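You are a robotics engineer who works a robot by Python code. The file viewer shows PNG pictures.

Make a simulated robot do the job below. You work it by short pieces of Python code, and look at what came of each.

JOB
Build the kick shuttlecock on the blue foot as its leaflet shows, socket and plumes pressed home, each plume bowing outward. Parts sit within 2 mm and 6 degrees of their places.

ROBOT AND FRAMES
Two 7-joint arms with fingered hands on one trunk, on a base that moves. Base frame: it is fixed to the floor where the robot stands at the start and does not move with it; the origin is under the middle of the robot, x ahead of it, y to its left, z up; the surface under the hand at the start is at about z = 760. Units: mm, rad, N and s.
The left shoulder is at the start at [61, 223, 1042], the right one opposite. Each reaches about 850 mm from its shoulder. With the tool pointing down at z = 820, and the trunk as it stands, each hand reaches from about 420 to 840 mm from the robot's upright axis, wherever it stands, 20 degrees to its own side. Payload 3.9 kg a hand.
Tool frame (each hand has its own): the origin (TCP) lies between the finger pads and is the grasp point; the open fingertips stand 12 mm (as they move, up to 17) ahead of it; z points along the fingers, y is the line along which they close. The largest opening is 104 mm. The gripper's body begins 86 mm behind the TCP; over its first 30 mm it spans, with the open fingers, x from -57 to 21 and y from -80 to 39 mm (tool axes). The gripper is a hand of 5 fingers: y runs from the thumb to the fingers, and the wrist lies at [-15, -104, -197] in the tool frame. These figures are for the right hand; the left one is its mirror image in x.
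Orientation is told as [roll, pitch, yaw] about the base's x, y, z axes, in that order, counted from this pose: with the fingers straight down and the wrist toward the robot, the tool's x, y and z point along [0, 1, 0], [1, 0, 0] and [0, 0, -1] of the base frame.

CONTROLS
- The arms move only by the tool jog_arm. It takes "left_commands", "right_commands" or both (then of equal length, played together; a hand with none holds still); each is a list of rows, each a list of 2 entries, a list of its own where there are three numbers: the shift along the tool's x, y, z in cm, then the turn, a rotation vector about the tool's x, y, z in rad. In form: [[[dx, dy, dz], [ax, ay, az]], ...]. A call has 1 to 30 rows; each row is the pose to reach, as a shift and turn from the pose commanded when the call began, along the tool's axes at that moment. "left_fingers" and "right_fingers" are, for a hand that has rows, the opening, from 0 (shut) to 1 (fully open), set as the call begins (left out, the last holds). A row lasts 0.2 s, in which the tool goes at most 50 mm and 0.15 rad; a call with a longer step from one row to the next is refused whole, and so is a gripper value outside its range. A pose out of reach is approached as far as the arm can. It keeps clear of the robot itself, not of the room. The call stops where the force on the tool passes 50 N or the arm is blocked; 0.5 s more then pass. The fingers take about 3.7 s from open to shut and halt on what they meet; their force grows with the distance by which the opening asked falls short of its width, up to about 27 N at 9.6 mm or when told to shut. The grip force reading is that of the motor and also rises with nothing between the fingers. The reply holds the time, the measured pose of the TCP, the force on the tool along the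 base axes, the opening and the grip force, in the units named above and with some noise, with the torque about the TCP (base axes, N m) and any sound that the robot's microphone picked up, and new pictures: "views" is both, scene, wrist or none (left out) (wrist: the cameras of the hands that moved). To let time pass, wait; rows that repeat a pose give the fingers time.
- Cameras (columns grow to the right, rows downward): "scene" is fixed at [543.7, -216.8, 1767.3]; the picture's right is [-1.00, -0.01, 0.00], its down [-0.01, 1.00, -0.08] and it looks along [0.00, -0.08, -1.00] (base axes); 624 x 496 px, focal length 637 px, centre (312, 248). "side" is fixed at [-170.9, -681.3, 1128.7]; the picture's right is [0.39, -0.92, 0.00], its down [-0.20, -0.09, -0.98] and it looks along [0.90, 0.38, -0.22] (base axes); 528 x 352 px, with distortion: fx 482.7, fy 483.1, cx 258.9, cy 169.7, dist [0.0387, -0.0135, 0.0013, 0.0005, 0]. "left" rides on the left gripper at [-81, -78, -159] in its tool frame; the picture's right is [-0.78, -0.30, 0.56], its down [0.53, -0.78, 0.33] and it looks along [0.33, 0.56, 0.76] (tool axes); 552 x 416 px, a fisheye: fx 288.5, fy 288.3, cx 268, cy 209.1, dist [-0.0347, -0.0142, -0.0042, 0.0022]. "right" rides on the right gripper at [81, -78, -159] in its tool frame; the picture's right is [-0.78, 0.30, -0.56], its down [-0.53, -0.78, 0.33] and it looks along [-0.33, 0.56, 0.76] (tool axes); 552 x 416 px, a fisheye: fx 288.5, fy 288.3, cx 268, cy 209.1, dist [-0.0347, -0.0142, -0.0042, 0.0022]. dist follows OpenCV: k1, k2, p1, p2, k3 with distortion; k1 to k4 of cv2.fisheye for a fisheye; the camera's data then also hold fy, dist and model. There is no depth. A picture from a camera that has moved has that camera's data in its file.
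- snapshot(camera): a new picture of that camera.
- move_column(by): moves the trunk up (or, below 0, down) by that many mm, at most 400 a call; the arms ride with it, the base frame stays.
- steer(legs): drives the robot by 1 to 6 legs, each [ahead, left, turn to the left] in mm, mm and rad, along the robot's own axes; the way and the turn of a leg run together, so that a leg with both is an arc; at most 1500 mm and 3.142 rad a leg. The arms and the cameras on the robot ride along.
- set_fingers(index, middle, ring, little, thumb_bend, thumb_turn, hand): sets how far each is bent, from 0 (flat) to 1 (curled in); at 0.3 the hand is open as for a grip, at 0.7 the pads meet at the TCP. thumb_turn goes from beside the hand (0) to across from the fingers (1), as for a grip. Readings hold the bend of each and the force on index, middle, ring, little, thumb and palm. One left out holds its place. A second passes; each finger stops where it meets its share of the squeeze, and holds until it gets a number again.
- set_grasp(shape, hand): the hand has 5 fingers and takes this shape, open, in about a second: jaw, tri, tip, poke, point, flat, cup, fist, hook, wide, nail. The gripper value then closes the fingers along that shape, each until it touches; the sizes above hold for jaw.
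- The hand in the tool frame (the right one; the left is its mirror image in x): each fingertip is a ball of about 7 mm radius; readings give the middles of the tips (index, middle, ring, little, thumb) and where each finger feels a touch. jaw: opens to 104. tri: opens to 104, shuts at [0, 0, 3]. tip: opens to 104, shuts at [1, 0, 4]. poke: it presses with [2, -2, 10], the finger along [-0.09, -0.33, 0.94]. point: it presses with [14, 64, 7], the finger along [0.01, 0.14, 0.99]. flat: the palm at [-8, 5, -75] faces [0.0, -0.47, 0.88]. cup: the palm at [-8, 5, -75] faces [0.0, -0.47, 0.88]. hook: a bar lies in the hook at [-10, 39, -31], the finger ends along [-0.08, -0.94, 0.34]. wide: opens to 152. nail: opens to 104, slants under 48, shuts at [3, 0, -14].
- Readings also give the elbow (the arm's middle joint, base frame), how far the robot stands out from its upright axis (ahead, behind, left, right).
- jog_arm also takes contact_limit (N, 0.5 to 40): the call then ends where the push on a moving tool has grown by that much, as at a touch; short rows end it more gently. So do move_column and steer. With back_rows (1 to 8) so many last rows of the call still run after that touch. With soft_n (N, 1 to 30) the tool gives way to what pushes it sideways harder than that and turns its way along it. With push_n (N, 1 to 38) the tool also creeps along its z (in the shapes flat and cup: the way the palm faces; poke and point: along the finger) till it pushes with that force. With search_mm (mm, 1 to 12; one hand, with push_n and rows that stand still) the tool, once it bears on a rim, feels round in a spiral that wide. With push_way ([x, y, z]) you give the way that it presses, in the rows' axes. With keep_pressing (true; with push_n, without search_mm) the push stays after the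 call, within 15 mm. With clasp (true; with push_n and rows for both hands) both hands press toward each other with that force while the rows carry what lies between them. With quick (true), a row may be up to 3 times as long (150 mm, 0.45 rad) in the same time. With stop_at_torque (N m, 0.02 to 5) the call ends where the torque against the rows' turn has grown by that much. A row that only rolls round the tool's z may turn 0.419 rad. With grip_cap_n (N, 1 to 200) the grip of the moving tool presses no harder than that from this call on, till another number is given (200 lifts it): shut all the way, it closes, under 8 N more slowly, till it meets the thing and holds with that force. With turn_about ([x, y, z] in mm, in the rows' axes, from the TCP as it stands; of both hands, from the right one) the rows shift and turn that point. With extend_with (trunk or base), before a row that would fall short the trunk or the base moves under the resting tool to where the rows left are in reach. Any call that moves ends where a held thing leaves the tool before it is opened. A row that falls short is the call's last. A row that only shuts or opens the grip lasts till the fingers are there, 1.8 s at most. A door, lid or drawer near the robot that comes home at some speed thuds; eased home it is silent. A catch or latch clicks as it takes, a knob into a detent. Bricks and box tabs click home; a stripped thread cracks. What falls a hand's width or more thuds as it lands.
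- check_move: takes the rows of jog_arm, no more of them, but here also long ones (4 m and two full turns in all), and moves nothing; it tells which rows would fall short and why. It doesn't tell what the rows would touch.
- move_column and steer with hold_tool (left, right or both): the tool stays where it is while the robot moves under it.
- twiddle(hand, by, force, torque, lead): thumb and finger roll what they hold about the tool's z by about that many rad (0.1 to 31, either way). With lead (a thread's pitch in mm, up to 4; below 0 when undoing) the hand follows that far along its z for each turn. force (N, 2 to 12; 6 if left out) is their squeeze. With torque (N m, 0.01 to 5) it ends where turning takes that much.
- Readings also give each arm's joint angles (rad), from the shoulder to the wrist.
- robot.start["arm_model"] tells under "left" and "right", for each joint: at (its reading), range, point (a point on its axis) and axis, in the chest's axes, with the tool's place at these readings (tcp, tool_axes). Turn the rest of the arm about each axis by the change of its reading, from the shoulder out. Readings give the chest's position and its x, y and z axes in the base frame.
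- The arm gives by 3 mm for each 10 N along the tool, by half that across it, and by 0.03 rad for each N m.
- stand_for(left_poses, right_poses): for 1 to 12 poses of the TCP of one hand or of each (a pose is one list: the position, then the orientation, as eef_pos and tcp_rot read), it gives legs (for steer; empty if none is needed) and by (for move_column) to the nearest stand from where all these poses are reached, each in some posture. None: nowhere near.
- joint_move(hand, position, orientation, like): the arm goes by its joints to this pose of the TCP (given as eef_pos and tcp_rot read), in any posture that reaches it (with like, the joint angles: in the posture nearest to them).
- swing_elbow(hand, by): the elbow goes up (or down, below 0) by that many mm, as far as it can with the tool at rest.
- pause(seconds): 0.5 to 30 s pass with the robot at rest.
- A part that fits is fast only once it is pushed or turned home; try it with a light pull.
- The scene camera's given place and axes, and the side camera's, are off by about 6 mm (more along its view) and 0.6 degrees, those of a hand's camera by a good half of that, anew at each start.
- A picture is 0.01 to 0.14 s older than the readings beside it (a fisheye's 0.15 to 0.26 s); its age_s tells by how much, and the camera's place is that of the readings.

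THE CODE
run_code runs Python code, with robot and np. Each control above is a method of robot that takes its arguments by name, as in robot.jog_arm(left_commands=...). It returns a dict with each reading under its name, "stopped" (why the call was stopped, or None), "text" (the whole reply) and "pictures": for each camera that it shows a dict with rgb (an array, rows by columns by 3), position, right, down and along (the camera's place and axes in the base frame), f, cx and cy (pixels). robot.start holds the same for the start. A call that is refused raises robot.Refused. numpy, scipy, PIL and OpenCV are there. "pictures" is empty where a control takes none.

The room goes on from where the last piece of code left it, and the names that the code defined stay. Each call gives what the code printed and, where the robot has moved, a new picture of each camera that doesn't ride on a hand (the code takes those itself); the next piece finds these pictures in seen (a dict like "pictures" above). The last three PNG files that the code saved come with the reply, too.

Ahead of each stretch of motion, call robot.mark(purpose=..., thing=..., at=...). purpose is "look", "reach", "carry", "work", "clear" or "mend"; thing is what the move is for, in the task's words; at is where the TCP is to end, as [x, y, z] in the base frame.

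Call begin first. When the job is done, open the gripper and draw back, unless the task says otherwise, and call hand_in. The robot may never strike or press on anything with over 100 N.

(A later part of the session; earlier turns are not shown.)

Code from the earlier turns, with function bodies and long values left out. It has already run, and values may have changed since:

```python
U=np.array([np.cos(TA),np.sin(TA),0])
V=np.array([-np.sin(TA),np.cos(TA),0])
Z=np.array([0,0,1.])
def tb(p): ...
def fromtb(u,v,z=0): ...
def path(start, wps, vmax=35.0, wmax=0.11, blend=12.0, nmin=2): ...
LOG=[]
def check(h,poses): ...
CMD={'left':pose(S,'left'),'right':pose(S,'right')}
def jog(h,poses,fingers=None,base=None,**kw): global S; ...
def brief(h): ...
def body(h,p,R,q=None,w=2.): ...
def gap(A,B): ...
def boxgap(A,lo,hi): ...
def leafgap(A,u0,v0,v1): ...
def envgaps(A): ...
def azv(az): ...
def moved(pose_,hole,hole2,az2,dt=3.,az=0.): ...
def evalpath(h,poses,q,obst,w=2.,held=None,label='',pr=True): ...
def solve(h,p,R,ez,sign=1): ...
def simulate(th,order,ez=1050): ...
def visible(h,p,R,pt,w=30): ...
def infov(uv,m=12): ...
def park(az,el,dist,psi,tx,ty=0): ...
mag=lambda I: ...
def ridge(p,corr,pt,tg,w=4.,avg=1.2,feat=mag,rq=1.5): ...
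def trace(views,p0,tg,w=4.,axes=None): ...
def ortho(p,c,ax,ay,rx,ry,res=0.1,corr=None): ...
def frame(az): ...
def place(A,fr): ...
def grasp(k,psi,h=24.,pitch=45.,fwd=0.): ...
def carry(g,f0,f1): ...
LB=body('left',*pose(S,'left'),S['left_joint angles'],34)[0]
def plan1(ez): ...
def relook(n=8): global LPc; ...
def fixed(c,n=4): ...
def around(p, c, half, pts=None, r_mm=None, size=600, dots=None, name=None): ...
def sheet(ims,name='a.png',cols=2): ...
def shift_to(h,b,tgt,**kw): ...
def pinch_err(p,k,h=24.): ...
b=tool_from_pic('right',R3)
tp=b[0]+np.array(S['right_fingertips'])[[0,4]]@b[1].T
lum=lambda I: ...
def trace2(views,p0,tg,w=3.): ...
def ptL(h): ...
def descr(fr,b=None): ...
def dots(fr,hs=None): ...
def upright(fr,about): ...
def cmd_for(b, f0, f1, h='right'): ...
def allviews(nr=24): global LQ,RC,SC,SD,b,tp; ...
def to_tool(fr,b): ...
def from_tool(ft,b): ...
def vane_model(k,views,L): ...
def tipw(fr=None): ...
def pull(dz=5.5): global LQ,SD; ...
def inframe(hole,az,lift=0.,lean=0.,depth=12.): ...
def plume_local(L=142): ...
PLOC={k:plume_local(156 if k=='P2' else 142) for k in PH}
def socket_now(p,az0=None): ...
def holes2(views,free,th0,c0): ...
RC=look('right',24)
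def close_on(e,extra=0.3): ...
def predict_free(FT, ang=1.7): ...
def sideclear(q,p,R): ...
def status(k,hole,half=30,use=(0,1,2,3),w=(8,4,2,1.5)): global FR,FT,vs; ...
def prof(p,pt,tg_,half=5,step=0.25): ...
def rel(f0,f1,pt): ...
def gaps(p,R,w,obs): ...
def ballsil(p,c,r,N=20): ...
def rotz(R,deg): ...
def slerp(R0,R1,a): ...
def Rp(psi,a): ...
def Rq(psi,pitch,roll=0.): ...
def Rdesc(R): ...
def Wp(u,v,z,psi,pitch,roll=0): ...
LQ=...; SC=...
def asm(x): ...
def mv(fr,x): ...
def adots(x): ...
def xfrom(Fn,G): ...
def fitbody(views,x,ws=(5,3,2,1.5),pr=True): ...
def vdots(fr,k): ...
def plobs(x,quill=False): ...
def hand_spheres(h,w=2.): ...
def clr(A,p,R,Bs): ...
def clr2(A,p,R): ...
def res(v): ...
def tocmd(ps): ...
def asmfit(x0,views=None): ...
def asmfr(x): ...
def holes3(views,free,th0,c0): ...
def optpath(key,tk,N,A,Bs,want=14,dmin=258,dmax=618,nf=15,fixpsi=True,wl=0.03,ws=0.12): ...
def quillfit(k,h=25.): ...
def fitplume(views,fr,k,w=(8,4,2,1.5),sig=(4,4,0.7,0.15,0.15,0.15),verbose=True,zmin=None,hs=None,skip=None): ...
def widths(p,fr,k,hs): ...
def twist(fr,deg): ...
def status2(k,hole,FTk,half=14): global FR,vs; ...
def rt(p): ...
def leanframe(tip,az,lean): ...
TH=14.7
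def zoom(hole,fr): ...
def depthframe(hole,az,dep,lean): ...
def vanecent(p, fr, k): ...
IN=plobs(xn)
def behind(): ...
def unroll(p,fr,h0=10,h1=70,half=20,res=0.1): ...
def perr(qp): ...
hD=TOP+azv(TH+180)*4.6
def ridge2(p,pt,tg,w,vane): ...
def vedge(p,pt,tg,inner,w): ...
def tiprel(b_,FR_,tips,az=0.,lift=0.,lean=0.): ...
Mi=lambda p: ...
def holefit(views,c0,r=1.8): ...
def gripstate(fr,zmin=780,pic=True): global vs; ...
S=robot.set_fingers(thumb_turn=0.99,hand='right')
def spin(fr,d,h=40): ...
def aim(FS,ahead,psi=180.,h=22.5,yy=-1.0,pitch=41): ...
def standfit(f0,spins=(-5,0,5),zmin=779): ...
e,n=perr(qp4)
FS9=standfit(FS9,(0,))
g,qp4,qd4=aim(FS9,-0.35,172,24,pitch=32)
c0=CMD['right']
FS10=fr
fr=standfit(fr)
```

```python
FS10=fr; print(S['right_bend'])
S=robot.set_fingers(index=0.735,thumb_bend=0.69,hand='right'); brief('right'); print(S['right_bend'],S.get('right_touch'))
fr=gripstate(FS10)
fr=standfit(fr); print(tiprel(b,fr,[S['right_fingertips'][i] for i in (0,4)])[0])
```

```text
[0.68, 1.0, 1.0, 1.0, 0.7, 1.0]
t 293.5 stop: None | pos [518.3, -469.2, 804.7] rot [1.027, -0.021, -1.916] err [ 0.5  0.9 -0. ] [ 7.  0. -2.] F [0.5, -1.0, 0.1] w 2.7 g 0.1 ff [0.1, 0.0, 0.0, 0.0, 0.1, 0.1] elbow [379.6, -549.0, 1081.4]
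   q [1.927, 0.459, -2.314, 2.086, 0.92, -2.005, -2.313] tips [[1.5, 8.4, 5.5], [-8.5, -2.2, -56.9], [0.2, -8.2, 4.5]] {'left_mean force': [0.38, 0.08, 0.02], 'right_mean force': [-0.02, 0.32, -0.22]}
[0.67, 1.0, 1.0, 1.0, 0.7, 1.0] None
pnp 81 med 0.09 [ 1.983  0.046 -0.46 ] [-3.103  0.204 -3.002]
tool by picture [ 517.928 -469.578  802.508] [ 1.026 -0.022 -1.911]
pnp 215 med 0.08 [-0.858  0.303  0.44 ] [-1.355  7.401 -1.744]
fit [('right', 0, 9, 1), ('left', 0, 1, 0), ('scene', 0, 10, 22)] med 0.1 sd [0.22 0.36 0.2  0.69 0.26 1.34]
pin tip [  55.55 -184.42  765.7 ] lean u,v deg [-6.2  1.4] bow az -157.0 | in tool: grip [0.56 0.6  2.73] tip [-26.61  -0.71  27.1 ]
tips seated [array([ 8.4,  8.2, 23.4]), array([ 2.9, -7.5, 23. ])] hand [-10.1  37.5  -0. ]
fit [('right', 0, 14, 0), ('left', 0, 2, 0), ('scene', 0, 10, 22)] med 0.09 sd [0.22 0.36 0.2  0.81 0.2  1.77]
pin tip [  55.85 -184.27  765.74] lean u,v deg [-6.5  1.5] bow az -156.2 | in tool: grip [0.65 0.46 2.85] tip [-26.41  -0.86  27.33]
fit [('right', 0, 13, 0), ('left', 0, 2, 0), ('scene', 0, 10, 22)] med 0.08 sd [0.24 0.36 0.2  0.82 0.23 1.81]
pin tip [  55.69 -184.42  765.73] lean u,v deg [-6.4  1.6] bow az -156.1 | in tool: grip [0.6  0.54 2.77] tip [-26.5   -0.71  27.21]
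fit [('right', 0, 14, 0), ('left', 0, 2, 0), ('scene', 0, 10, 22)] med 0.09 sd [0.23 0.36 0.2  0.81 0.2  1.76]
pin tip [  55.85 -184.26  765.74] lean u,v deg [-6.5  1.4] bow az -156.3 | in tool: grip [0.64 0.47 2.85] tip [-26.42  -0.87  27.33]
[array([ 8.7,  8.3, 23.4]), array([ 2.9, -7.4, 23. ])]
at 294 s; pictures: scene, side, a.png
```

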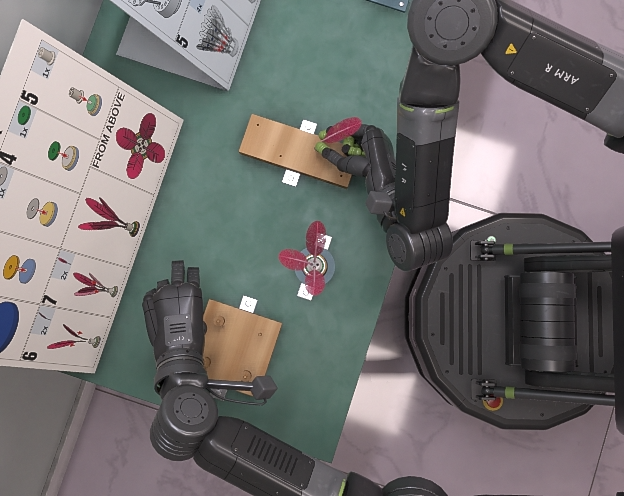

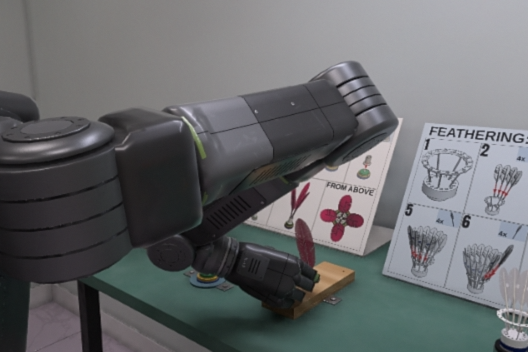

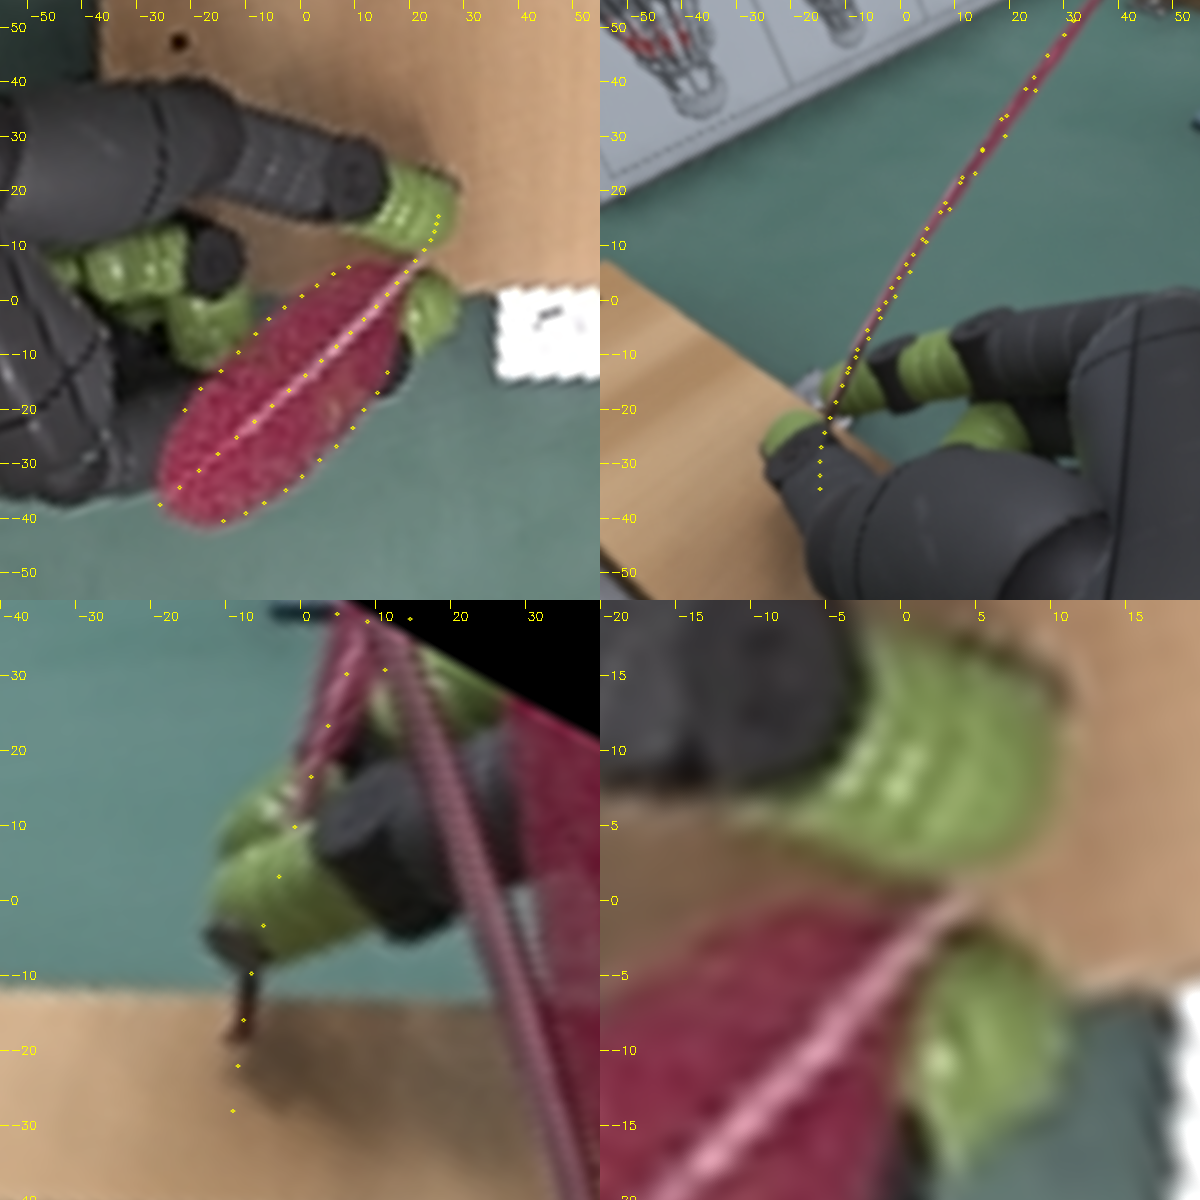

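```python
FS10=fr; NT=[[1.3,5.5,4.3],[0.2,-8,3.6]]
for psi in (176,178,180):
    g,qp4,qd4=aim(FS10,-0.1,psi,24.7,yy=0.0,pitch=31); print(psi,Rdesc(g[1]),tiprel(g,FS10,NT)[0])
g,qp4,qd4=aim(FS10,-0.1,176.5,24.7,yy=0.0,pitch=31)
robot.mark(purpose='mend',thing='fourth plume',at=[float(x) for x in g[0]])
c0=CMD['right']; off=c0[0]-b[0]+np.array([0,0.9,0]); dR=b[1].T@c0[1]
ps=path(b,[g],vmax=4,wmax=0.07)+[g]*3
if check('right',tocmd(ps)):
    jog('right',tocmd(ps)); brief('right')
vs=allviews(24); FS10=standfit(FS10)
g,qp4,qd4=aim(FS10,-0.1,176.5,24.7,pitch=31); perr(qp4); print(Rdesc(g[1]),Rdesc(b[1]))
print(tiprel(b,FS10,NT)[0])
dd=np.vstack([dots(FS10),vdots(FS10,'P1')]); c=b[0]
sheet([around(SC,c+Z*30-U*20,55,dots=dd),around(RC,c+Z*50-U*20,55,dots=dd),around(LQ,c-Z*5,40,dots=dd),around(SC,c,20,dots=np.vstack([tp,dots(FS10)]))],'a.png')
```

```text
176 [17.9 30.2 -2.6] [array([ 7.6,  5.5, 25.1]), array([ 7.5, -8. , 24.8])]
178 [20.4 30.4 -3.3] [array([ 7.4,  5.5, 25.1]), array([ 7.8, -8. , 24.7])]
180 [22.8 30.5 -4. ] [array([ 7.2,  5.5, 25.2]), array([ 8.2, -8. , 24.7])]
every row is in reach
t 295.8 stop: None | pos [516.8, -471.3, 805.6] rot [1.042, -0.054, -1.557] err [ 0.5 -0.7 -0.1] [ 0.  5. -3.] F [0.5, 0.1, -1.0] w 3.1 g 0.1 ff [0.0, 0.0, 0.0, 0.1, 0.0, 0.1] elbow [363.4, -571.1, 1105.7]
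   q [2.037, 0.536, -2.548, 2.29, 0.55, -1.859, -2.403] tips [[1.5, 8.4, 5.5], [-8.5, -2.2, -56.9], [-0.2, -9.8, 3.0]] {'left_mean force': [-0.04, 0.21, -0.05], 'right_mean force': [-0.15, -0.17, 0.15]}
pnp 79 med 0.09 [1.465 0.623 1.094] [-4.629 -1.663  1.373]
tool by picture [ 516.17  -470.734  804.179] [ 1.043 -0.05  -1.555]
pnp 217 med 0.08 [-0.889  0.436  0.438] [-1.358  7.331 -1.887]
fit [('right', 0, 7, 19), ('left', 2, 2, 0), ('scene', 1, 10, 22)] med 0.11 sd [0.18 0.29 0.22 0.28 0.16 0.48]
pin tip [  56.   -183.38  765.79] lean u,v deg [-6.3  0.7] bow az -163.4 | in tool: grip [ 0.14 -0.52  5.22] tip [-27.49  -0.52  29.1 ]
fit [('right', 0, 7, 19), ('left', 2, 2, 0), ('scene', 1, 10, 22)] med 0.12 sd [0.18 0.29 0.22 0.28 0.16 0.48]
pin tip [  56.   -183.31  765.77] lean u,v deg [-6.3  0.7] bow az -163.4 | in tool: grip [ 0.12 -0.56  5.24] tip [-27.5   -0.59  29.13]
fit [('right', 0, 8, 19), ('left', 2, 2, 0), ('scene', 1, 10, 22)] med 0.1 sd [0.17 0.28 0.22 0.27 0.14 0.43]
pin tip [  55.99 -183.41  765.74] lean u,v deg [-6.3  0.7] bow az -163.5 | in tool: grip [ 0.09 -0.5   5.25] tip [-27.55  -0.5   29.11]
along -0.89 y 1.29 ahead 0.39 square -0.2
[11.3 29.8 -1.1] [18.3 30.3 -2.8]
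[array([ 7.5,  6. , 25.9]), array([ 9.2, -7.4, 25.4])]
at 296 s; pictures: scene, side, a.png
```

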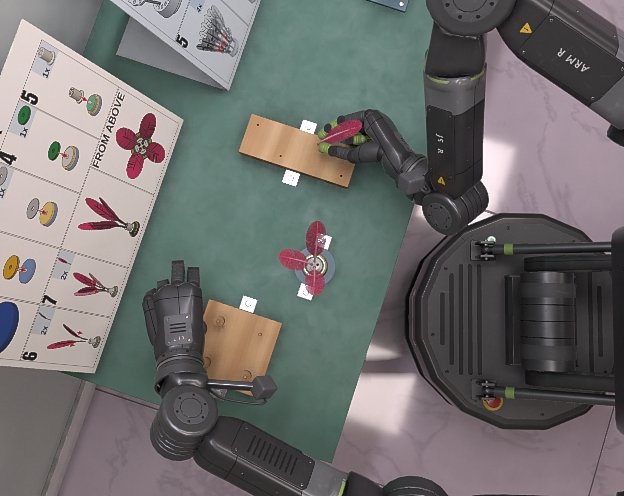

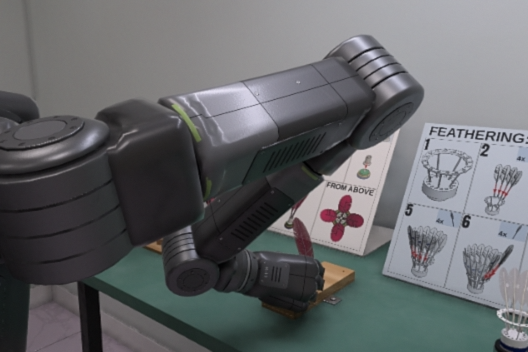

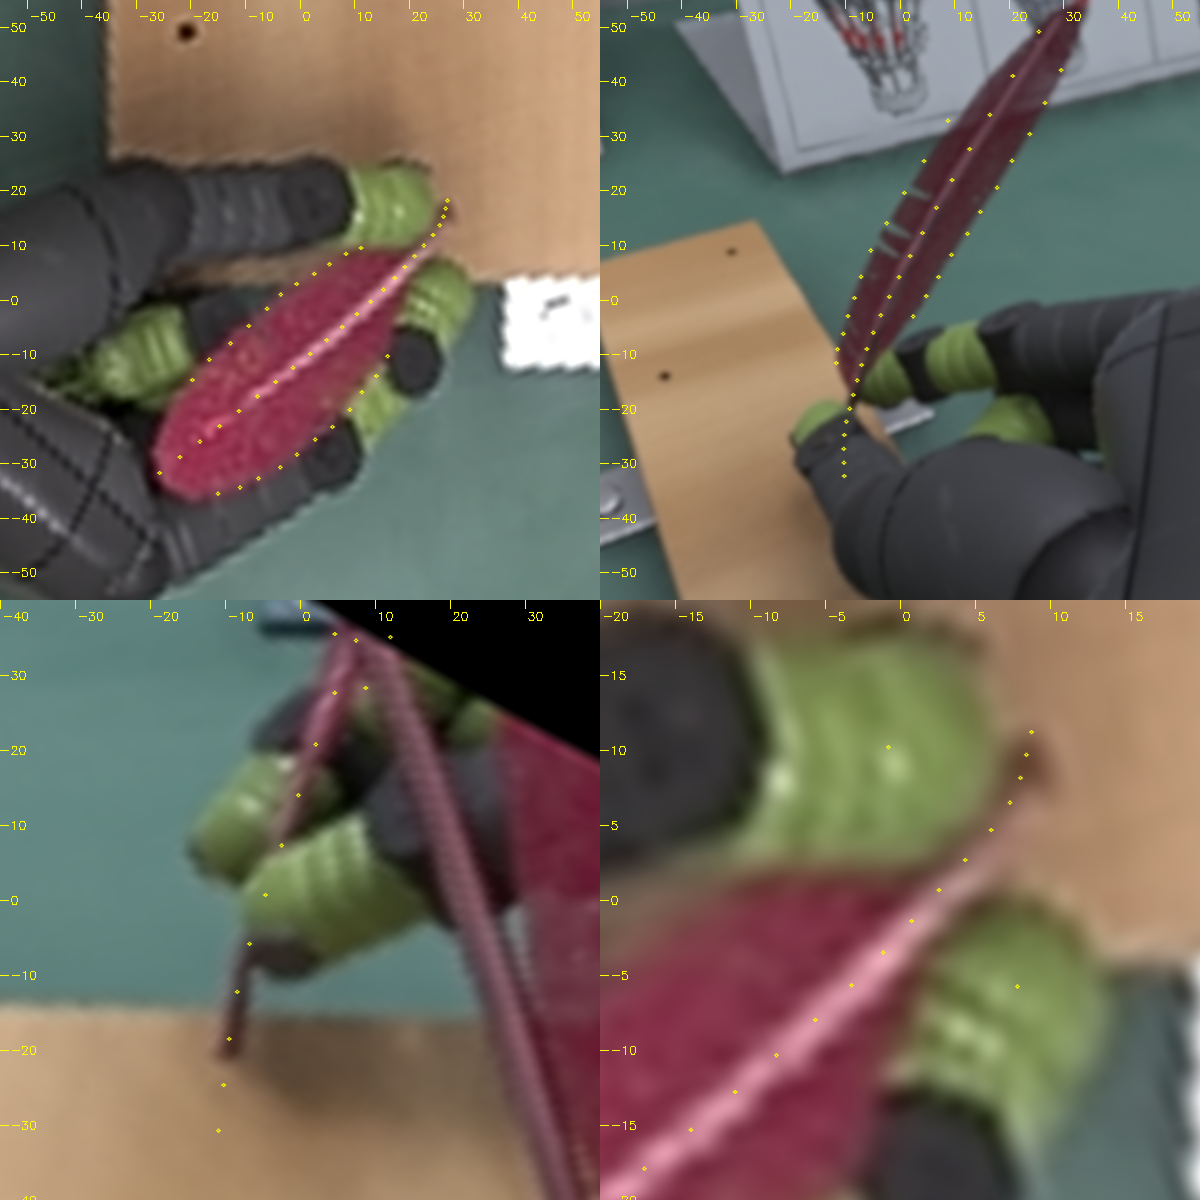

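```python
print(S['right_bend'])
S=robot.set_fingers(index=0.694,thumb_bend=0.72,hand='right'); brief('right'); print(S['right_bend'],S.get('right_touch'))
S=robot.pause(seconds=0.5); brief('right'); print(S['right_bend'],S.get('right_touch'))
fr=gripstate(FS10)
fr=standfit(fr); print(tiprel(b,fr,[S['right_fingertips'][i] for i in (0,4)])[0])
```

```text
[0.67, 1.0, 1.0, 1.0, 0.7, 1.0]
t 297.1 stop: None | pos [516.9, -471.1, 805.5] rot [1.042, -0.054, -1.557] err [ 0.6 -0.5 -0.2] [ 0.  5. -3.] F [-0.7, 1.3, -0.6] w 1.0 g 1.3 ff [1.7, 0.0, 0.1, 0.0, 2.1, 0.0] elbow [363.4, -571.1, 1105.7]
   q [2.037, 0.536, -2.548, 2.29, 0.55, -1.859, -2.403] tips [[5.6, 9.0, 4.1], [-8.5, -2.2, -56.9], [-0.3, -4.6, 1.7]] {'left_mean force': [0.11, 0.22, 0.06], 'right_mean force': [0.13, 0.23, 0.03], 'right_touch': [[8.4, 5.5, -0.7], None, None, None, [2.6, -0.1, 3.6]]}
[0.67, 1.0, 1.0, 1.0, 0.72, 1.0] [[8.4, 5.5, -0.7], None, None, None, [2.6, -0.1, 3.6]]
t 297.6 stop: None | pos [516.9, -471.0, 805.5] rot [1.042, -0.054, -1.557] err [ 0.6 -0.4 -0.2] [ 0.  5. -3.] F [-0.4, 0.7, -0.1] w 0.7 g 2.0 ff [2.0, 0.0, 0.0, 0.0, 2.4, 0.0] elbow [363.4, -571.1, 1105.7]
   q [2.037, 0.536, -2.548, 2.29, 0.55, -1.857, -2.403] tips [[6.4, 9.3, 4.1], [-8.5, -2.2, -56.9], [-0.3, -4.6, 1.7]] {'left_mean force': [-0.31, -0.3, -0.04], 'right_mean force': [-0.26, 0.39, -0.12], 'right_touch': [[7.8, 5.8, -1.2], None, None, None, [1.4, 1.2, 3.9]]}
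[0.67, 1.0, 1.0, 1.0, 0.72, 1.0] [[7.8, 5.8, -1.2], None, None, None, [1.4, 1.2, 3.9]]
pnp 81 med 0.08 [1.288 0.781 1.167] [-3.624 -1.245  1.203]
tool by picture [ 516.298 -470.366  803.985] [ 1.042 -0.05  -1.555]
pnp 216 med 0.13 [-0.917  0.361  0.464] [-1.354  7.44  -1.872]
fit [('right', 0, 2, 20), ('left', 3, 1, 0), ('scene', 0, 11, 22)] med 0.14 sd [0.22 0.33 0.22 0.32 0.14 0.42]
pin tip [  56.51 -182.45  765.85] lean u,v deg [-5.9 -1. ] bow az -150.3 | in tool: grip [0.61 0.92 5.6 ] tip [-26.92  -0.88  29.53]
tips seated [array([ 7.1,  8.5, 30.2]), array([10.2, -6.2, 25.8])] hand [ 3.7 36.3 -1.9]
fit [('right', 0, 2, 20), ('left', 4, 1, 0), ('scene', 0, 11, 22)] med 0.15 sd [0.22 0.34 0.23 0.32 0.14 0.44]
pin tip [  56.46 -182.5   765.93] lean u,v deg [-5.9 -1. ] bow az -150.3 | in tool: grip [0.65 0.95 5.52] tip [-26.88  -0.85  29.44]
fit [('right', 0, 2, 20), ('left', 4, 1, 0), ('scene', 0, 11, 22)] med 0.15 sd [0.22 0.35 0.23 0.32 0.14 0.43]
pin tip [  56.47 -182.52  765.94] lean u,v deg [-5.9 -1. ] bow az -150.3 | in tool: grip [0.65 0.96 5.51] tip [-26.88  -0.83  29.44]
fit [('right', 0, 2, 20), ('left', 4, 1, 0), ('scene', 0, 11, 22)] med 0.15 sd [0.22 0.34 0.23 0.32 0.14 0.43]
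pin tip [  56.46 -182.51  765.94] lean u,v deg [-5.9 -1. ] bow az -150.3 | in tool: grip [0.65 0.96 5.51] tip [-26.88  -0.84  29.44]
[array([ 7. ,  8.4, 30.1]), array([10.2, -6.2, 25.7])]
at 298 s; pictures: scene, side, a.png
```

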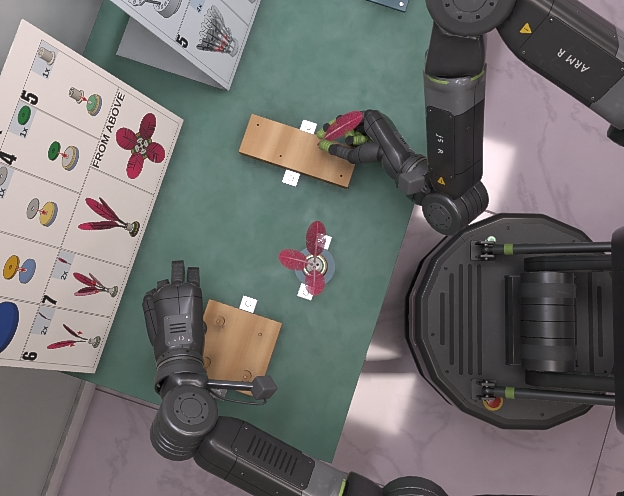

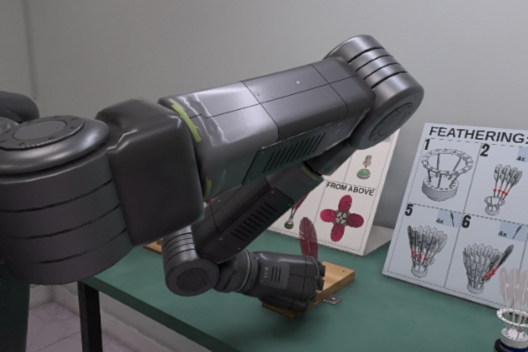

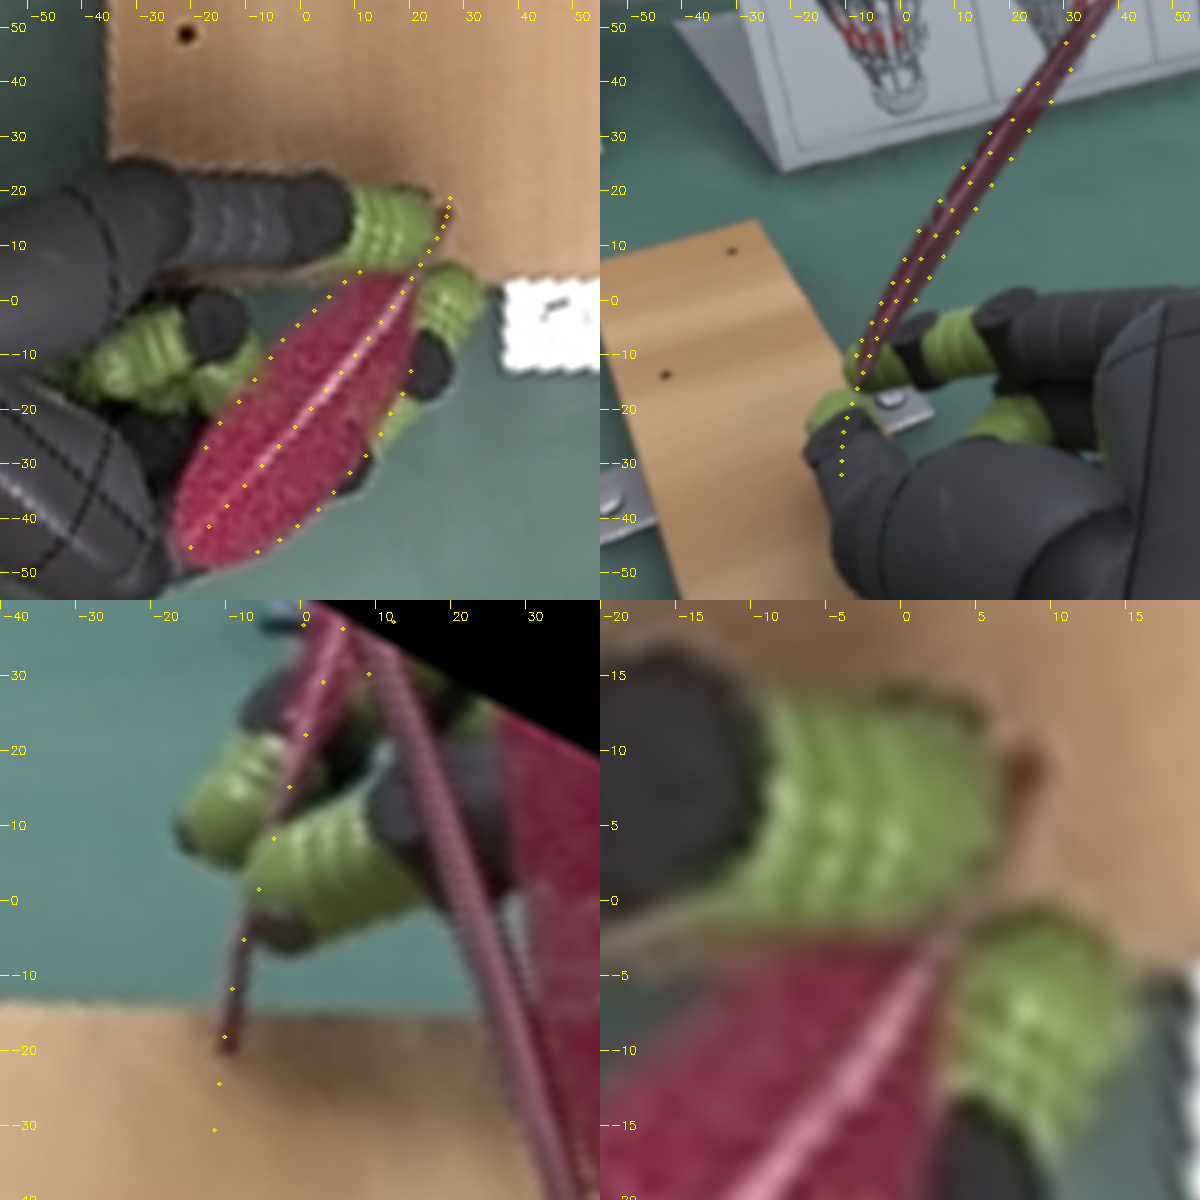

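```python
FS11=fr
jog('right',[CMD['right']]*5,fingers=0.115); brief('right')
vs=allviews(24); FS11=standfit(FS11)
g,qp4,qd4=aim(FS11,0.1,174,25,pitch=31); perr(qp4); print(Rdesc(g[1]),Rdesc(b[1]))
print(tiprel(b,FS11,NT)[0])
dd=np.vstack([dots(FS11),vdots(FS11,'P1')]); c=b[0]
sheet([around(SC,c+Z*30-U*20,55,dots=dd),around(RC,c+Z*50-U*20,55,dots=dd),around(LQ,c-Z*5,40,dots=dd),around(SC,c,20,dots=np.vstack([tp,dots(FS11)]))],'a.png')
```

```text
t 299.5 stop: None | pos [516.8, -471.2, 805.5] rot [1.042, -0.054, -1.557] err [ 0.5 -0.6 -0.2] [ 0.  5. -3.] F [0.1, -0.2, -0.5] w 13.2 g 0.0 ff [0.0, 0.0, 0.0, 0.1, 0.1, 0.1] elbow [363.4, -571.1, 1105.7]
   q [2.037, 0.536, -2.548, 2.29, 0.55, -1.859, -2.403] tips [[1.2, 12.6, 4.3], [-8.5, -3.1, -46.3], [0.3, -14.7, 3.4]] {'left_mean force': [-0.08, 0.01, 0.0], 'right_mean force': [0.2, 0.16, -0.22]}
pnp 79 med 0.07 [1.112 0.265 0.893] [-5.099 -0.276  0.519]
tool by picture [ 516.097 -470.683  804.402] [ 1.041 -0.05  -1.555]
pnp 217 med 0.07 [-0.908  0.323  0.457] [-1.363  7.454 -1.842]
fit [('right', 0, 14, 4), ('left', 1, 1, 0), ('scene', 4, 10, 21)] med 0.12 sd [0.13 0.3  0.2  0.36 0.11 0.71]
pin tip [  55.56 -182.2   765.91] lean u,v deg [-5.6 -2.2] bow az -144.1 | in tool: grip [0.   1.17 5.31] tip [-27.46  -1.73  29.2 ]
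fit [('right', 0, 14, 4), ('left', 1, 1, 0), ('scene', 4, 10, 21)] med 0.11 sd [0.13 0.3  0.2  0.36 0.11 0.72]
pin tip [  55.55 -182.18  765.91] lean u,v deg [-5.6 -2.2] bow az -144.1 | in tool: grip [0.   1.16 5.3 ] tip [-27.46  -1.75  29.19]
fit [('right', 0, 11, 6), ('left', 1, 1, 0), ('scene', 4, 10, 21)] med 0.12 sd [0.14 0.3  0.2  0.36 0.12 0.73]
pin tip [  55.49 -182.09  765.91] lean u,v deg [-5.5 -2.3] bow az -144.2 | in tool: grip [-0.    1.1   5.29] tip [-27.47  -1.86  29.16]
along -0.33 y 3.08 ahead 0.36 square 6.4
[27.7 29.8  0.8] [18.3 30.4 -2.8]
[array([ 9. ,  4. , 26.3]), array([ 6.2, -9.2, 25. ])]
at 300 s; pictures: scene, side, a.png
```

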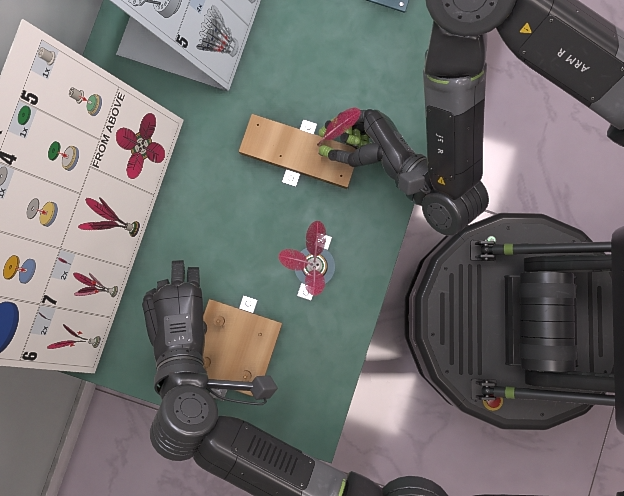

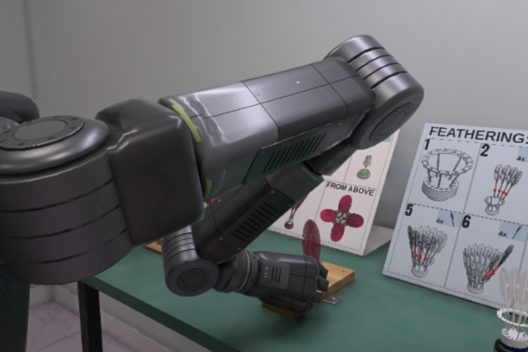

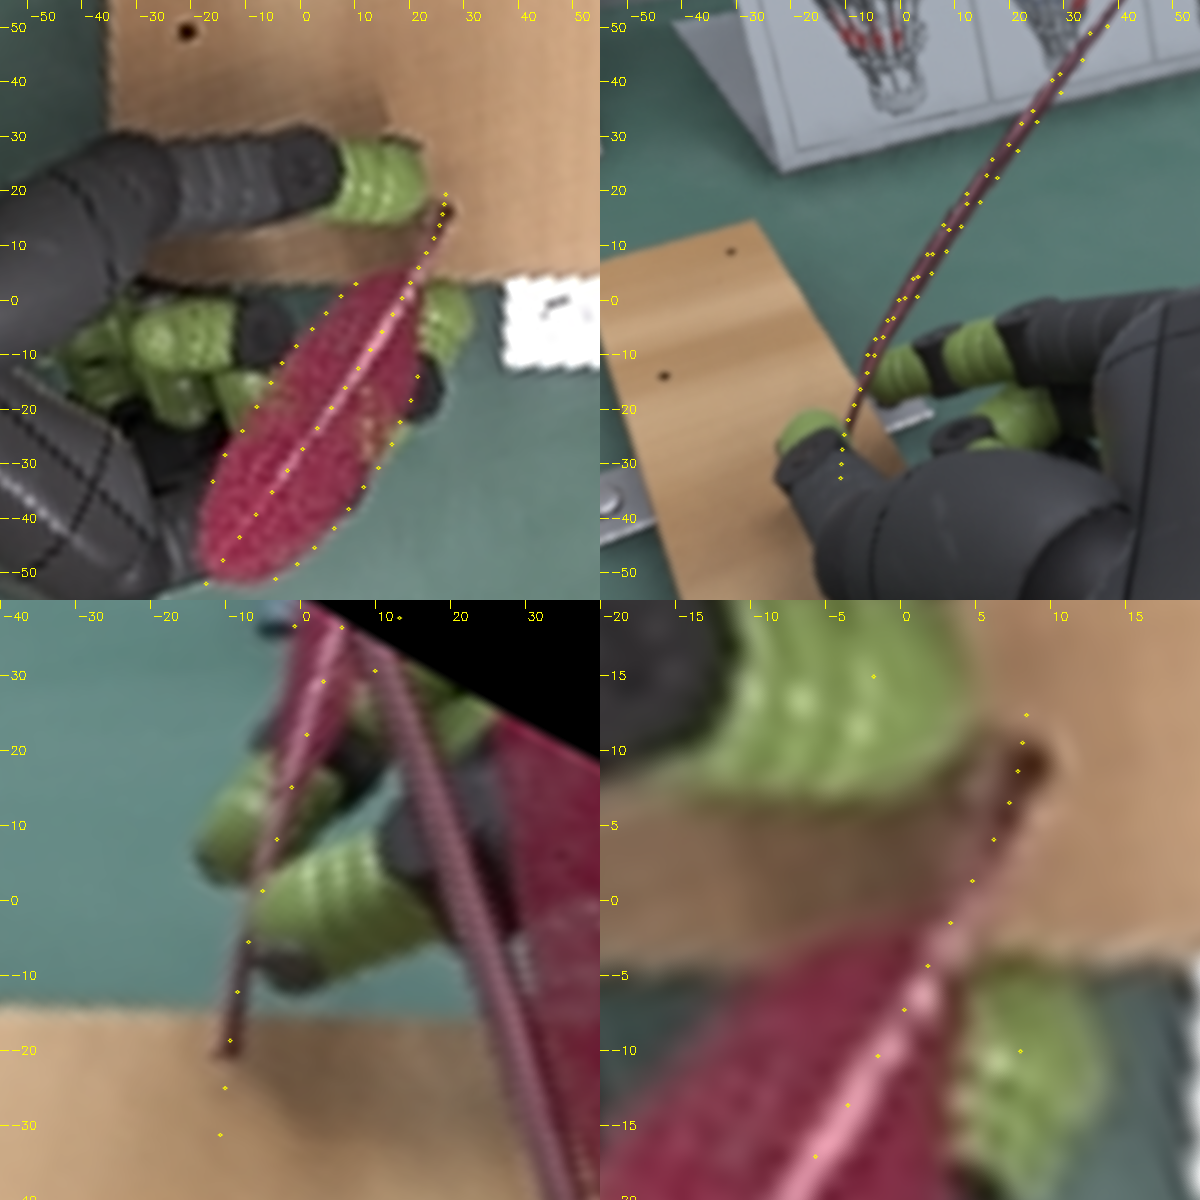

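```python
jog('right',[CMD['right']]*8,fingers=0.0,grip_cap_n=4); brief('right'); print(S.get('right_touch'))
fr=gripstate(FS10)
fr=standfit(fr); print(tiprel(b,fr,[S['right_fingertips'][i] for i in (0,4)])[0])
```

```text
t 302.1 stop: None | pos [516.8, -471.2, 805.6] rot [1.042, -0.054, -1.557] err [ 0.5 -0.6 -0.1] [ 0.  5. -3.] F [0.0, -0.1, 0.5] w 0.0 g 3.7 ff [3.2, 0.0, 0.1, 0.0, 3.2, 0.0] elbow [363.4, -571.1, 1105.7]
   q [2.037, 0.536, -2.548, 2.29, 0.55, -1.859, -2.403] tips [[1.3, 7.0, 3.7], [-8.3, -3.5, -54.8], [-0.6, -6.1, 2.2]] {'left_mean force': [0.06, -0.04, 0.09], 'right_mean force': [-0.03, 0.25, 0.1], 'right_touch': [[2.9, 2.1, 5.3], None, None, None, [1.9, -1.2, 5.2]]}
[[2.9, 2.1, 5.3], None, None, None, [1.9, -1.2, 5.2]]
pnp 73 med 0.07 [1.153 0.347 0.843] [-4.917 -0.488  0.639]
tool by picture [ 516.076 -470.62   804.398] [ 1.041 -0.05  -1.555]
pnp 216 med 0.07 [-0.952  0.356  0.445] [-1.272  7.577 -1.972]
fit [('right', 0, 9, 20), ('left', 1, 1, 0), ('scene', 0, 10, 22)] med 0.1 sd [0.19 0.3  0.21 0.3  0.16 0.43]
pin tip [  55.57 -183.37  765.44] lean u,v deg [-2.7  3.1] bow az -153.1 | in tool: grip [ 1.19 -0.75  7.34] tip [-28.09  -0.58  29.16]
tips seated [array([11.8,  7.3, 26.3]), array([12.1, -6.1, 25.7])] hand [ 6.2 31.9  1. ]
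fit [('right', 0, 9, 20), ('left', 1, 1, 0), ('scene', 0, 10, 22)] med 0.1 sd [0.19 0.3  0.21 0.29 0.16 0.43]
pin tip [  55.58 -183.38  765.5 ] lean u,v deg [-2.7  3.1] bow az -153.1 | in tool: grip [ 1.23 -0.74  7.3 ] tip [-28.04  -0.57  29.13]
fit [('right', 0, 9, 20), ('left', 1, 1, 0), ('scene', 0, 10, 22)] med 0.1 sd [0.19 0.3  0.21 0.29 0.15 0.43]
pin tip [  55.59 -183.41  765.5 ] lean u,v deg [-2.7  3.1] bow az -153.2 | in tool: grip [ 1.23 -0.72  7.31] tip [-28.04  -0.53  29.14]
fit [('right', 0, 9, 20), ('left', 1, 1, 0), ('scene', 0, 10, 22)] med 0.09 sd [0.19 0.3  0.21 0.3  0.15 0.41]
pin tip [  55.59 -183.37  765.5 ] lean u,v deg [-2.7  3.1] bow az -153.1 | in tool: grip [ 1.23 -0.75  7.31] tip [-28.04  -0.58  29.15]
[array([11.8,  7.2, 26.2]), array([12.1, -6.1, 25.6])]
at 302 s; pictures: scene, side, a.png
```

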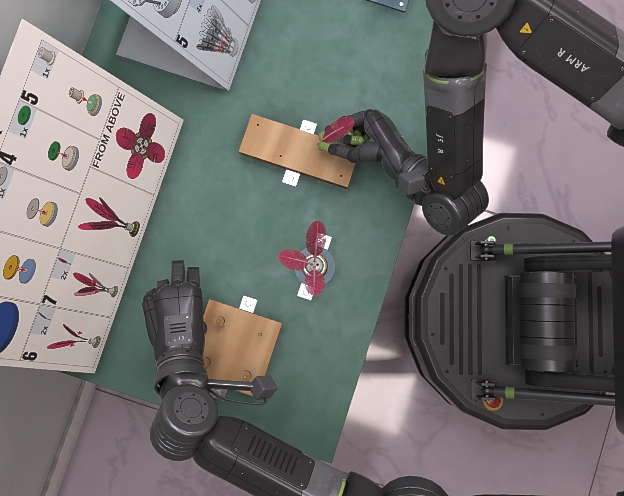

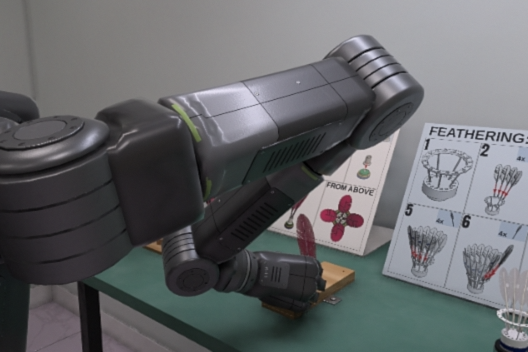

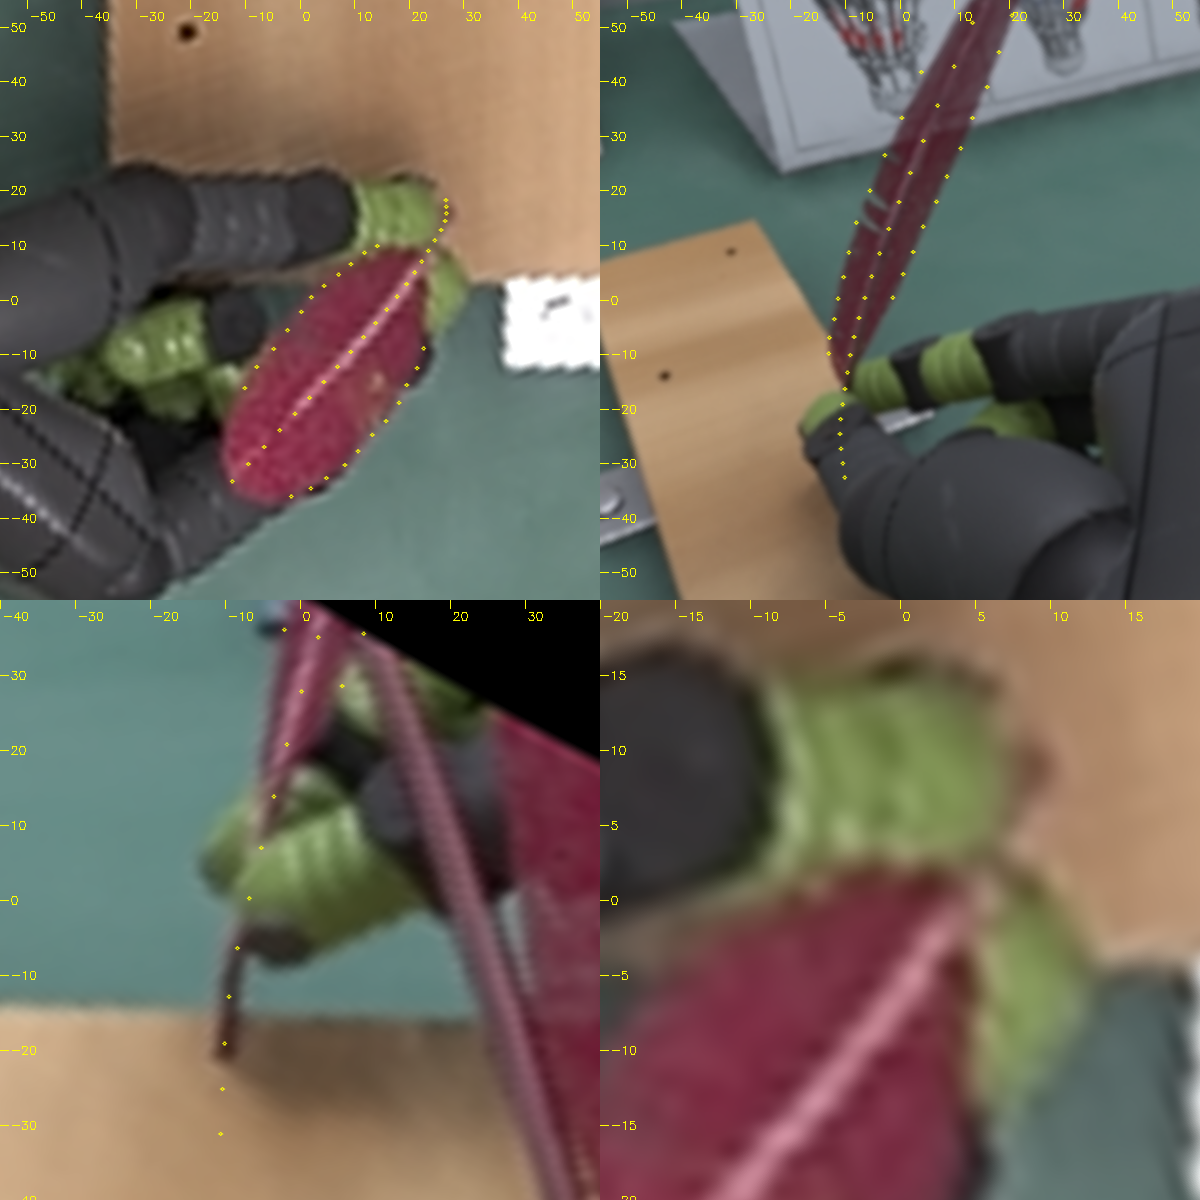

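```python
FS12=fr
S=robot.pause(seconds=2.5); brief('right'); print(S.get('right_touch'))
vs=allviews(24); fr=standfit(FS12,(0,)); print(tiprel(b,fr,[S['right_fingertips'][i] for i in (0,4)])[0])
for i in range(73,81):
    s=LOG[i][0]; print(i,s['clock'],s['stopped'],tb(np.array(s['right_eef_pos'])).round(1),s['right_ft_force'],s.get('right_mean force'),s['right_finger forces'],s['right_fingertips'][0],s['right_fingertips'][4],s.get('right_touch'),[ (k,s[k]) for k in s if 'sound' in k or 'heard' in k])
```

```text
t 304.6 stop: None | pos [516.8, -471.2, 805.6] rot [1.042, -0.054, -1.557] err [ 0.5 -0.6 -0.1] [ 0.  5. -3.] F [-0.1, 0.3, -0.1] w 0.0 g 3.6 ff [3.2, 0.1, 0.0, 0.0, 3.1, 0.0] elbow [363.4, -571.1, 1105.7]
   q [2.037, 0.536, -2.548, 2.29, 0.55, -1.859, -2.403] tips [[1.3, 7.0, 3.7], [-8.3, -3.5, -54.8], [-0.6, -6.1, 2.2]] {'left_mean force': [-0.1, -0.04, 0.09], 'right_mean force': [0.0, 0.07, -0.05], 'right_touch': [[3.5, 1.8, 4.6], None, None, None, [1.6, -1.5, 5.2]]}
[[3.5, 1.8, 4.6], None, None, None, [1.6, -1.5, 5.2]]
pnp 73 med 0.08 [1.081 0.444 0.888] [-4.342 -0.417  0.152]
tool by picture [ 516.147 -470.649  804.376] [ 1.041 -0.05  -1.555]
pnp 216 med 0.07 [-0.992  0.288  0.538] [-1.415  7.77  -2.03 ]
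fit [('right', 0, 9, 20), ('left', 2, 1, 0), ('scene', 0, 10, 21)] med 0.09 sd [0.16 0.25 0.2  0.25 0.12 0.39]
pin tip [  55.61 -183.17  765.49] lean u,v deg [-2.6  3. ] bow az -153.1 | in tool: grip [ 1.3  -0.87  7.36] tip [-28.    -0.81  29.15]
[array([11.9,  7.3, 26.2]), array([12.2, -6. , 25.6])]
73 185.1 None [  65.4 -182.7  807.6] [-0.2, -0.3, 0.1] [0.0, -0.01, 0.08] [3.7, 0.1, 0.1, 0.0, 3.6, 0.0] [0.6, 5.5, 5.6] [0.3, -6.9, 3.5] [[2.6, 2.1, 4.7], None, None, None, [2.7, -2.3, 4.2]] []
74 187.7 None [  65.  -160.8  854.2] [0.6, 0.4, 0.8] None [3.5, 0.0, 0.1, 0.0, 3.6, 0.0] [0.6, 5.5, 5.6] [-0.5, -6.8, 3.4] [[2.5, 2.0, 5.2], None, None, None, [2.7, -1.5, 5.6]] []
75 192.9 None [ 27.    6.1 848.6] [0.9, 0.1, -0.4] [-0.02, -0.02, -0.15] [3.6, 0.0, 0.0, 0.0, 3.7, 0.0] [0.6, 5.5, 5.6] [-0.5, -6.8, 3.4] [[2.9, 1.7, 5.6], None, None, None, [2.3, -0.8, 5.5]] []
76 194.4 None [ 13.2   1.2 843.8] [-0.4, 0.8, 0.6] [-0.01, -0.08, 0.42] [3.5, 0.0, 0.0, 0.0, 3.6, 0.0] [0.6, 5.5, 5.6] [-0.5, -6.8, 3.4] [[2.5, 2.0, 4.7], None, None, None, [3.6, -0.5, 5.5]] []
77 196.3 None [ 19.7   2.5 842.7] [0.3, -0.3, -0.6] [-0.02, 0.7, -0.17] [3.5, 0.0, 0.0, 0.1, 3.8, 0.0] [0.6, 5.5, 5.6] [1.0, -7.0, 2.9] [[3.5, 2.1, 5.0], None, None, None, [3.3, -1.8, 4.9]] []
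78 198.1 None [ 19.7   4.9 841.5] [-1.5, 0.4, 0.3] [0.22, -0.16, 0.02] [3.6, 0.0, 0.0, 0.0, 3.7, 0.1] [0.6, 5.5, 5.6] [1.0, -7.0, 2.9] [[2.6, 2.0, 4.9], None, None, None, [2.9, -2.1, 4.7]] []
79 199.9 None [ 14.4   3.6 832.9] [-0.9, -0.2, 0.5] [0.35, -0.02, 0.14] [3.6, 0.1, 0.0, 0.0, 3.6, 0.0] [0.6, 5.5, 5.6] [1.0, -7.0, 2.9] [[3.4, 2.2, 5.3], None, None, None, [3.2, -0.7, 4.9]] []
80 201.9 stopped in row 7 (right hand): the force on the tool changed by as much as was asked; the commanded pose now lies on the row's line, as far along as the tool got [ 16.5   3.3 826.4] [0.5, 0.7, 0.0] [1.38, -0.15, 2.43] [0.1, 0.0, 0.1, 0.1, 0.1, 0.1] [2.2, 4.9, 3.6] [-0.2, -5.5, 3.1] None [('heard', 'snap')]
at 305 s; pictures: scene, side
```

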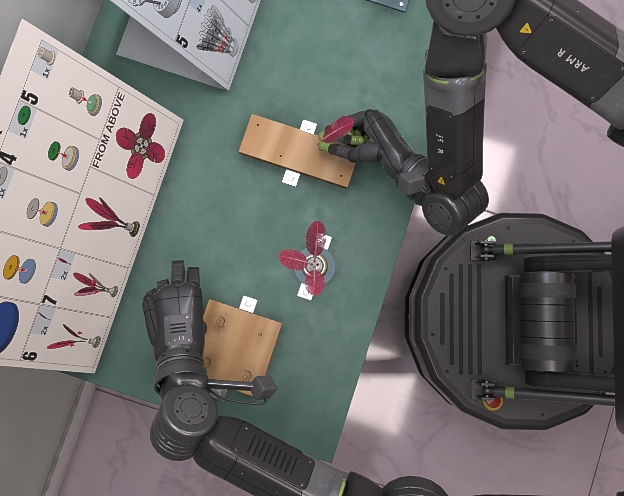

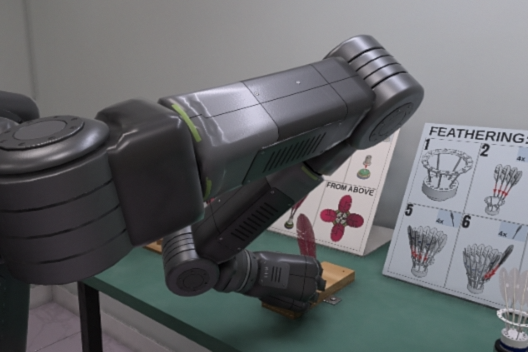

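```python
FS12=fr; FR=fr; FT4=to_tool(FR,b)
c0=CMD['right']; off=c0[0]-b[0]; dR=b[1].T@c0[1]
AZ=TH+180
Fh=leanframe(hD+azv(AZ)*10+Z*6,AZ,4.5); th=carry(b,FR,Fh); print(tb(th[0]).round(1),Rdesc(th[1]))
up=[(b[0]+Z*d,b[1]) for d in (1,3.5,7,12,19)]
ps=up+path(up[-1],[(b[0]+Z*30,b[1]),(fromtb(20,-165,846),slerp(b[1],th[1],0.2)),(fromtb(-42,-60,850),slerp(b[1],th[1],0.8)),(th[0]+azv(AZ)*10+Z*2-V*8,th[1]),th],vmax=13,blend=8)+[th]*3
print(len(ps))
hl=place(PLOC['P1'],FT4)
q=evalpath('right',ps,np.array(S['right_joint angles']),{**IN,'left':LB},w=0,held=hl); print(q.round(2))
check('right',tocmd(ps))
ts=carry(b,FR,inframe(hD,AZ,-3,1)); check('right',tocmd(ps[5:-3:2]+[th,ts]))
print({k:round(float(gap(place(PLOC['P1'],Fh),B)[0]),1) for k,B in IN.items()})
```

```text
[-26.2  -7.4 844.4] [ 6.2 27.4  1.5]
28
 28 ik True margin 0.01 j 6 elbow [-118. -104. 1148.] {'table': (20.4, 'little', 0), 'stand': (7.6, 'little', 0), 'in1': (9.0, 'thumb', 27), 'in2': (12.8, 'held', 24), 'in3': (16.6, 'held', 27)}
[ 2.13 -0.17 -2.29  1.93  1.38 -1.86 -2.11]
every row is in reach
every row is in reach
{'in1': 12.6, 'in2': 12.8, 'in3': 16.6}
at 305 s; pictures: scene, side
```

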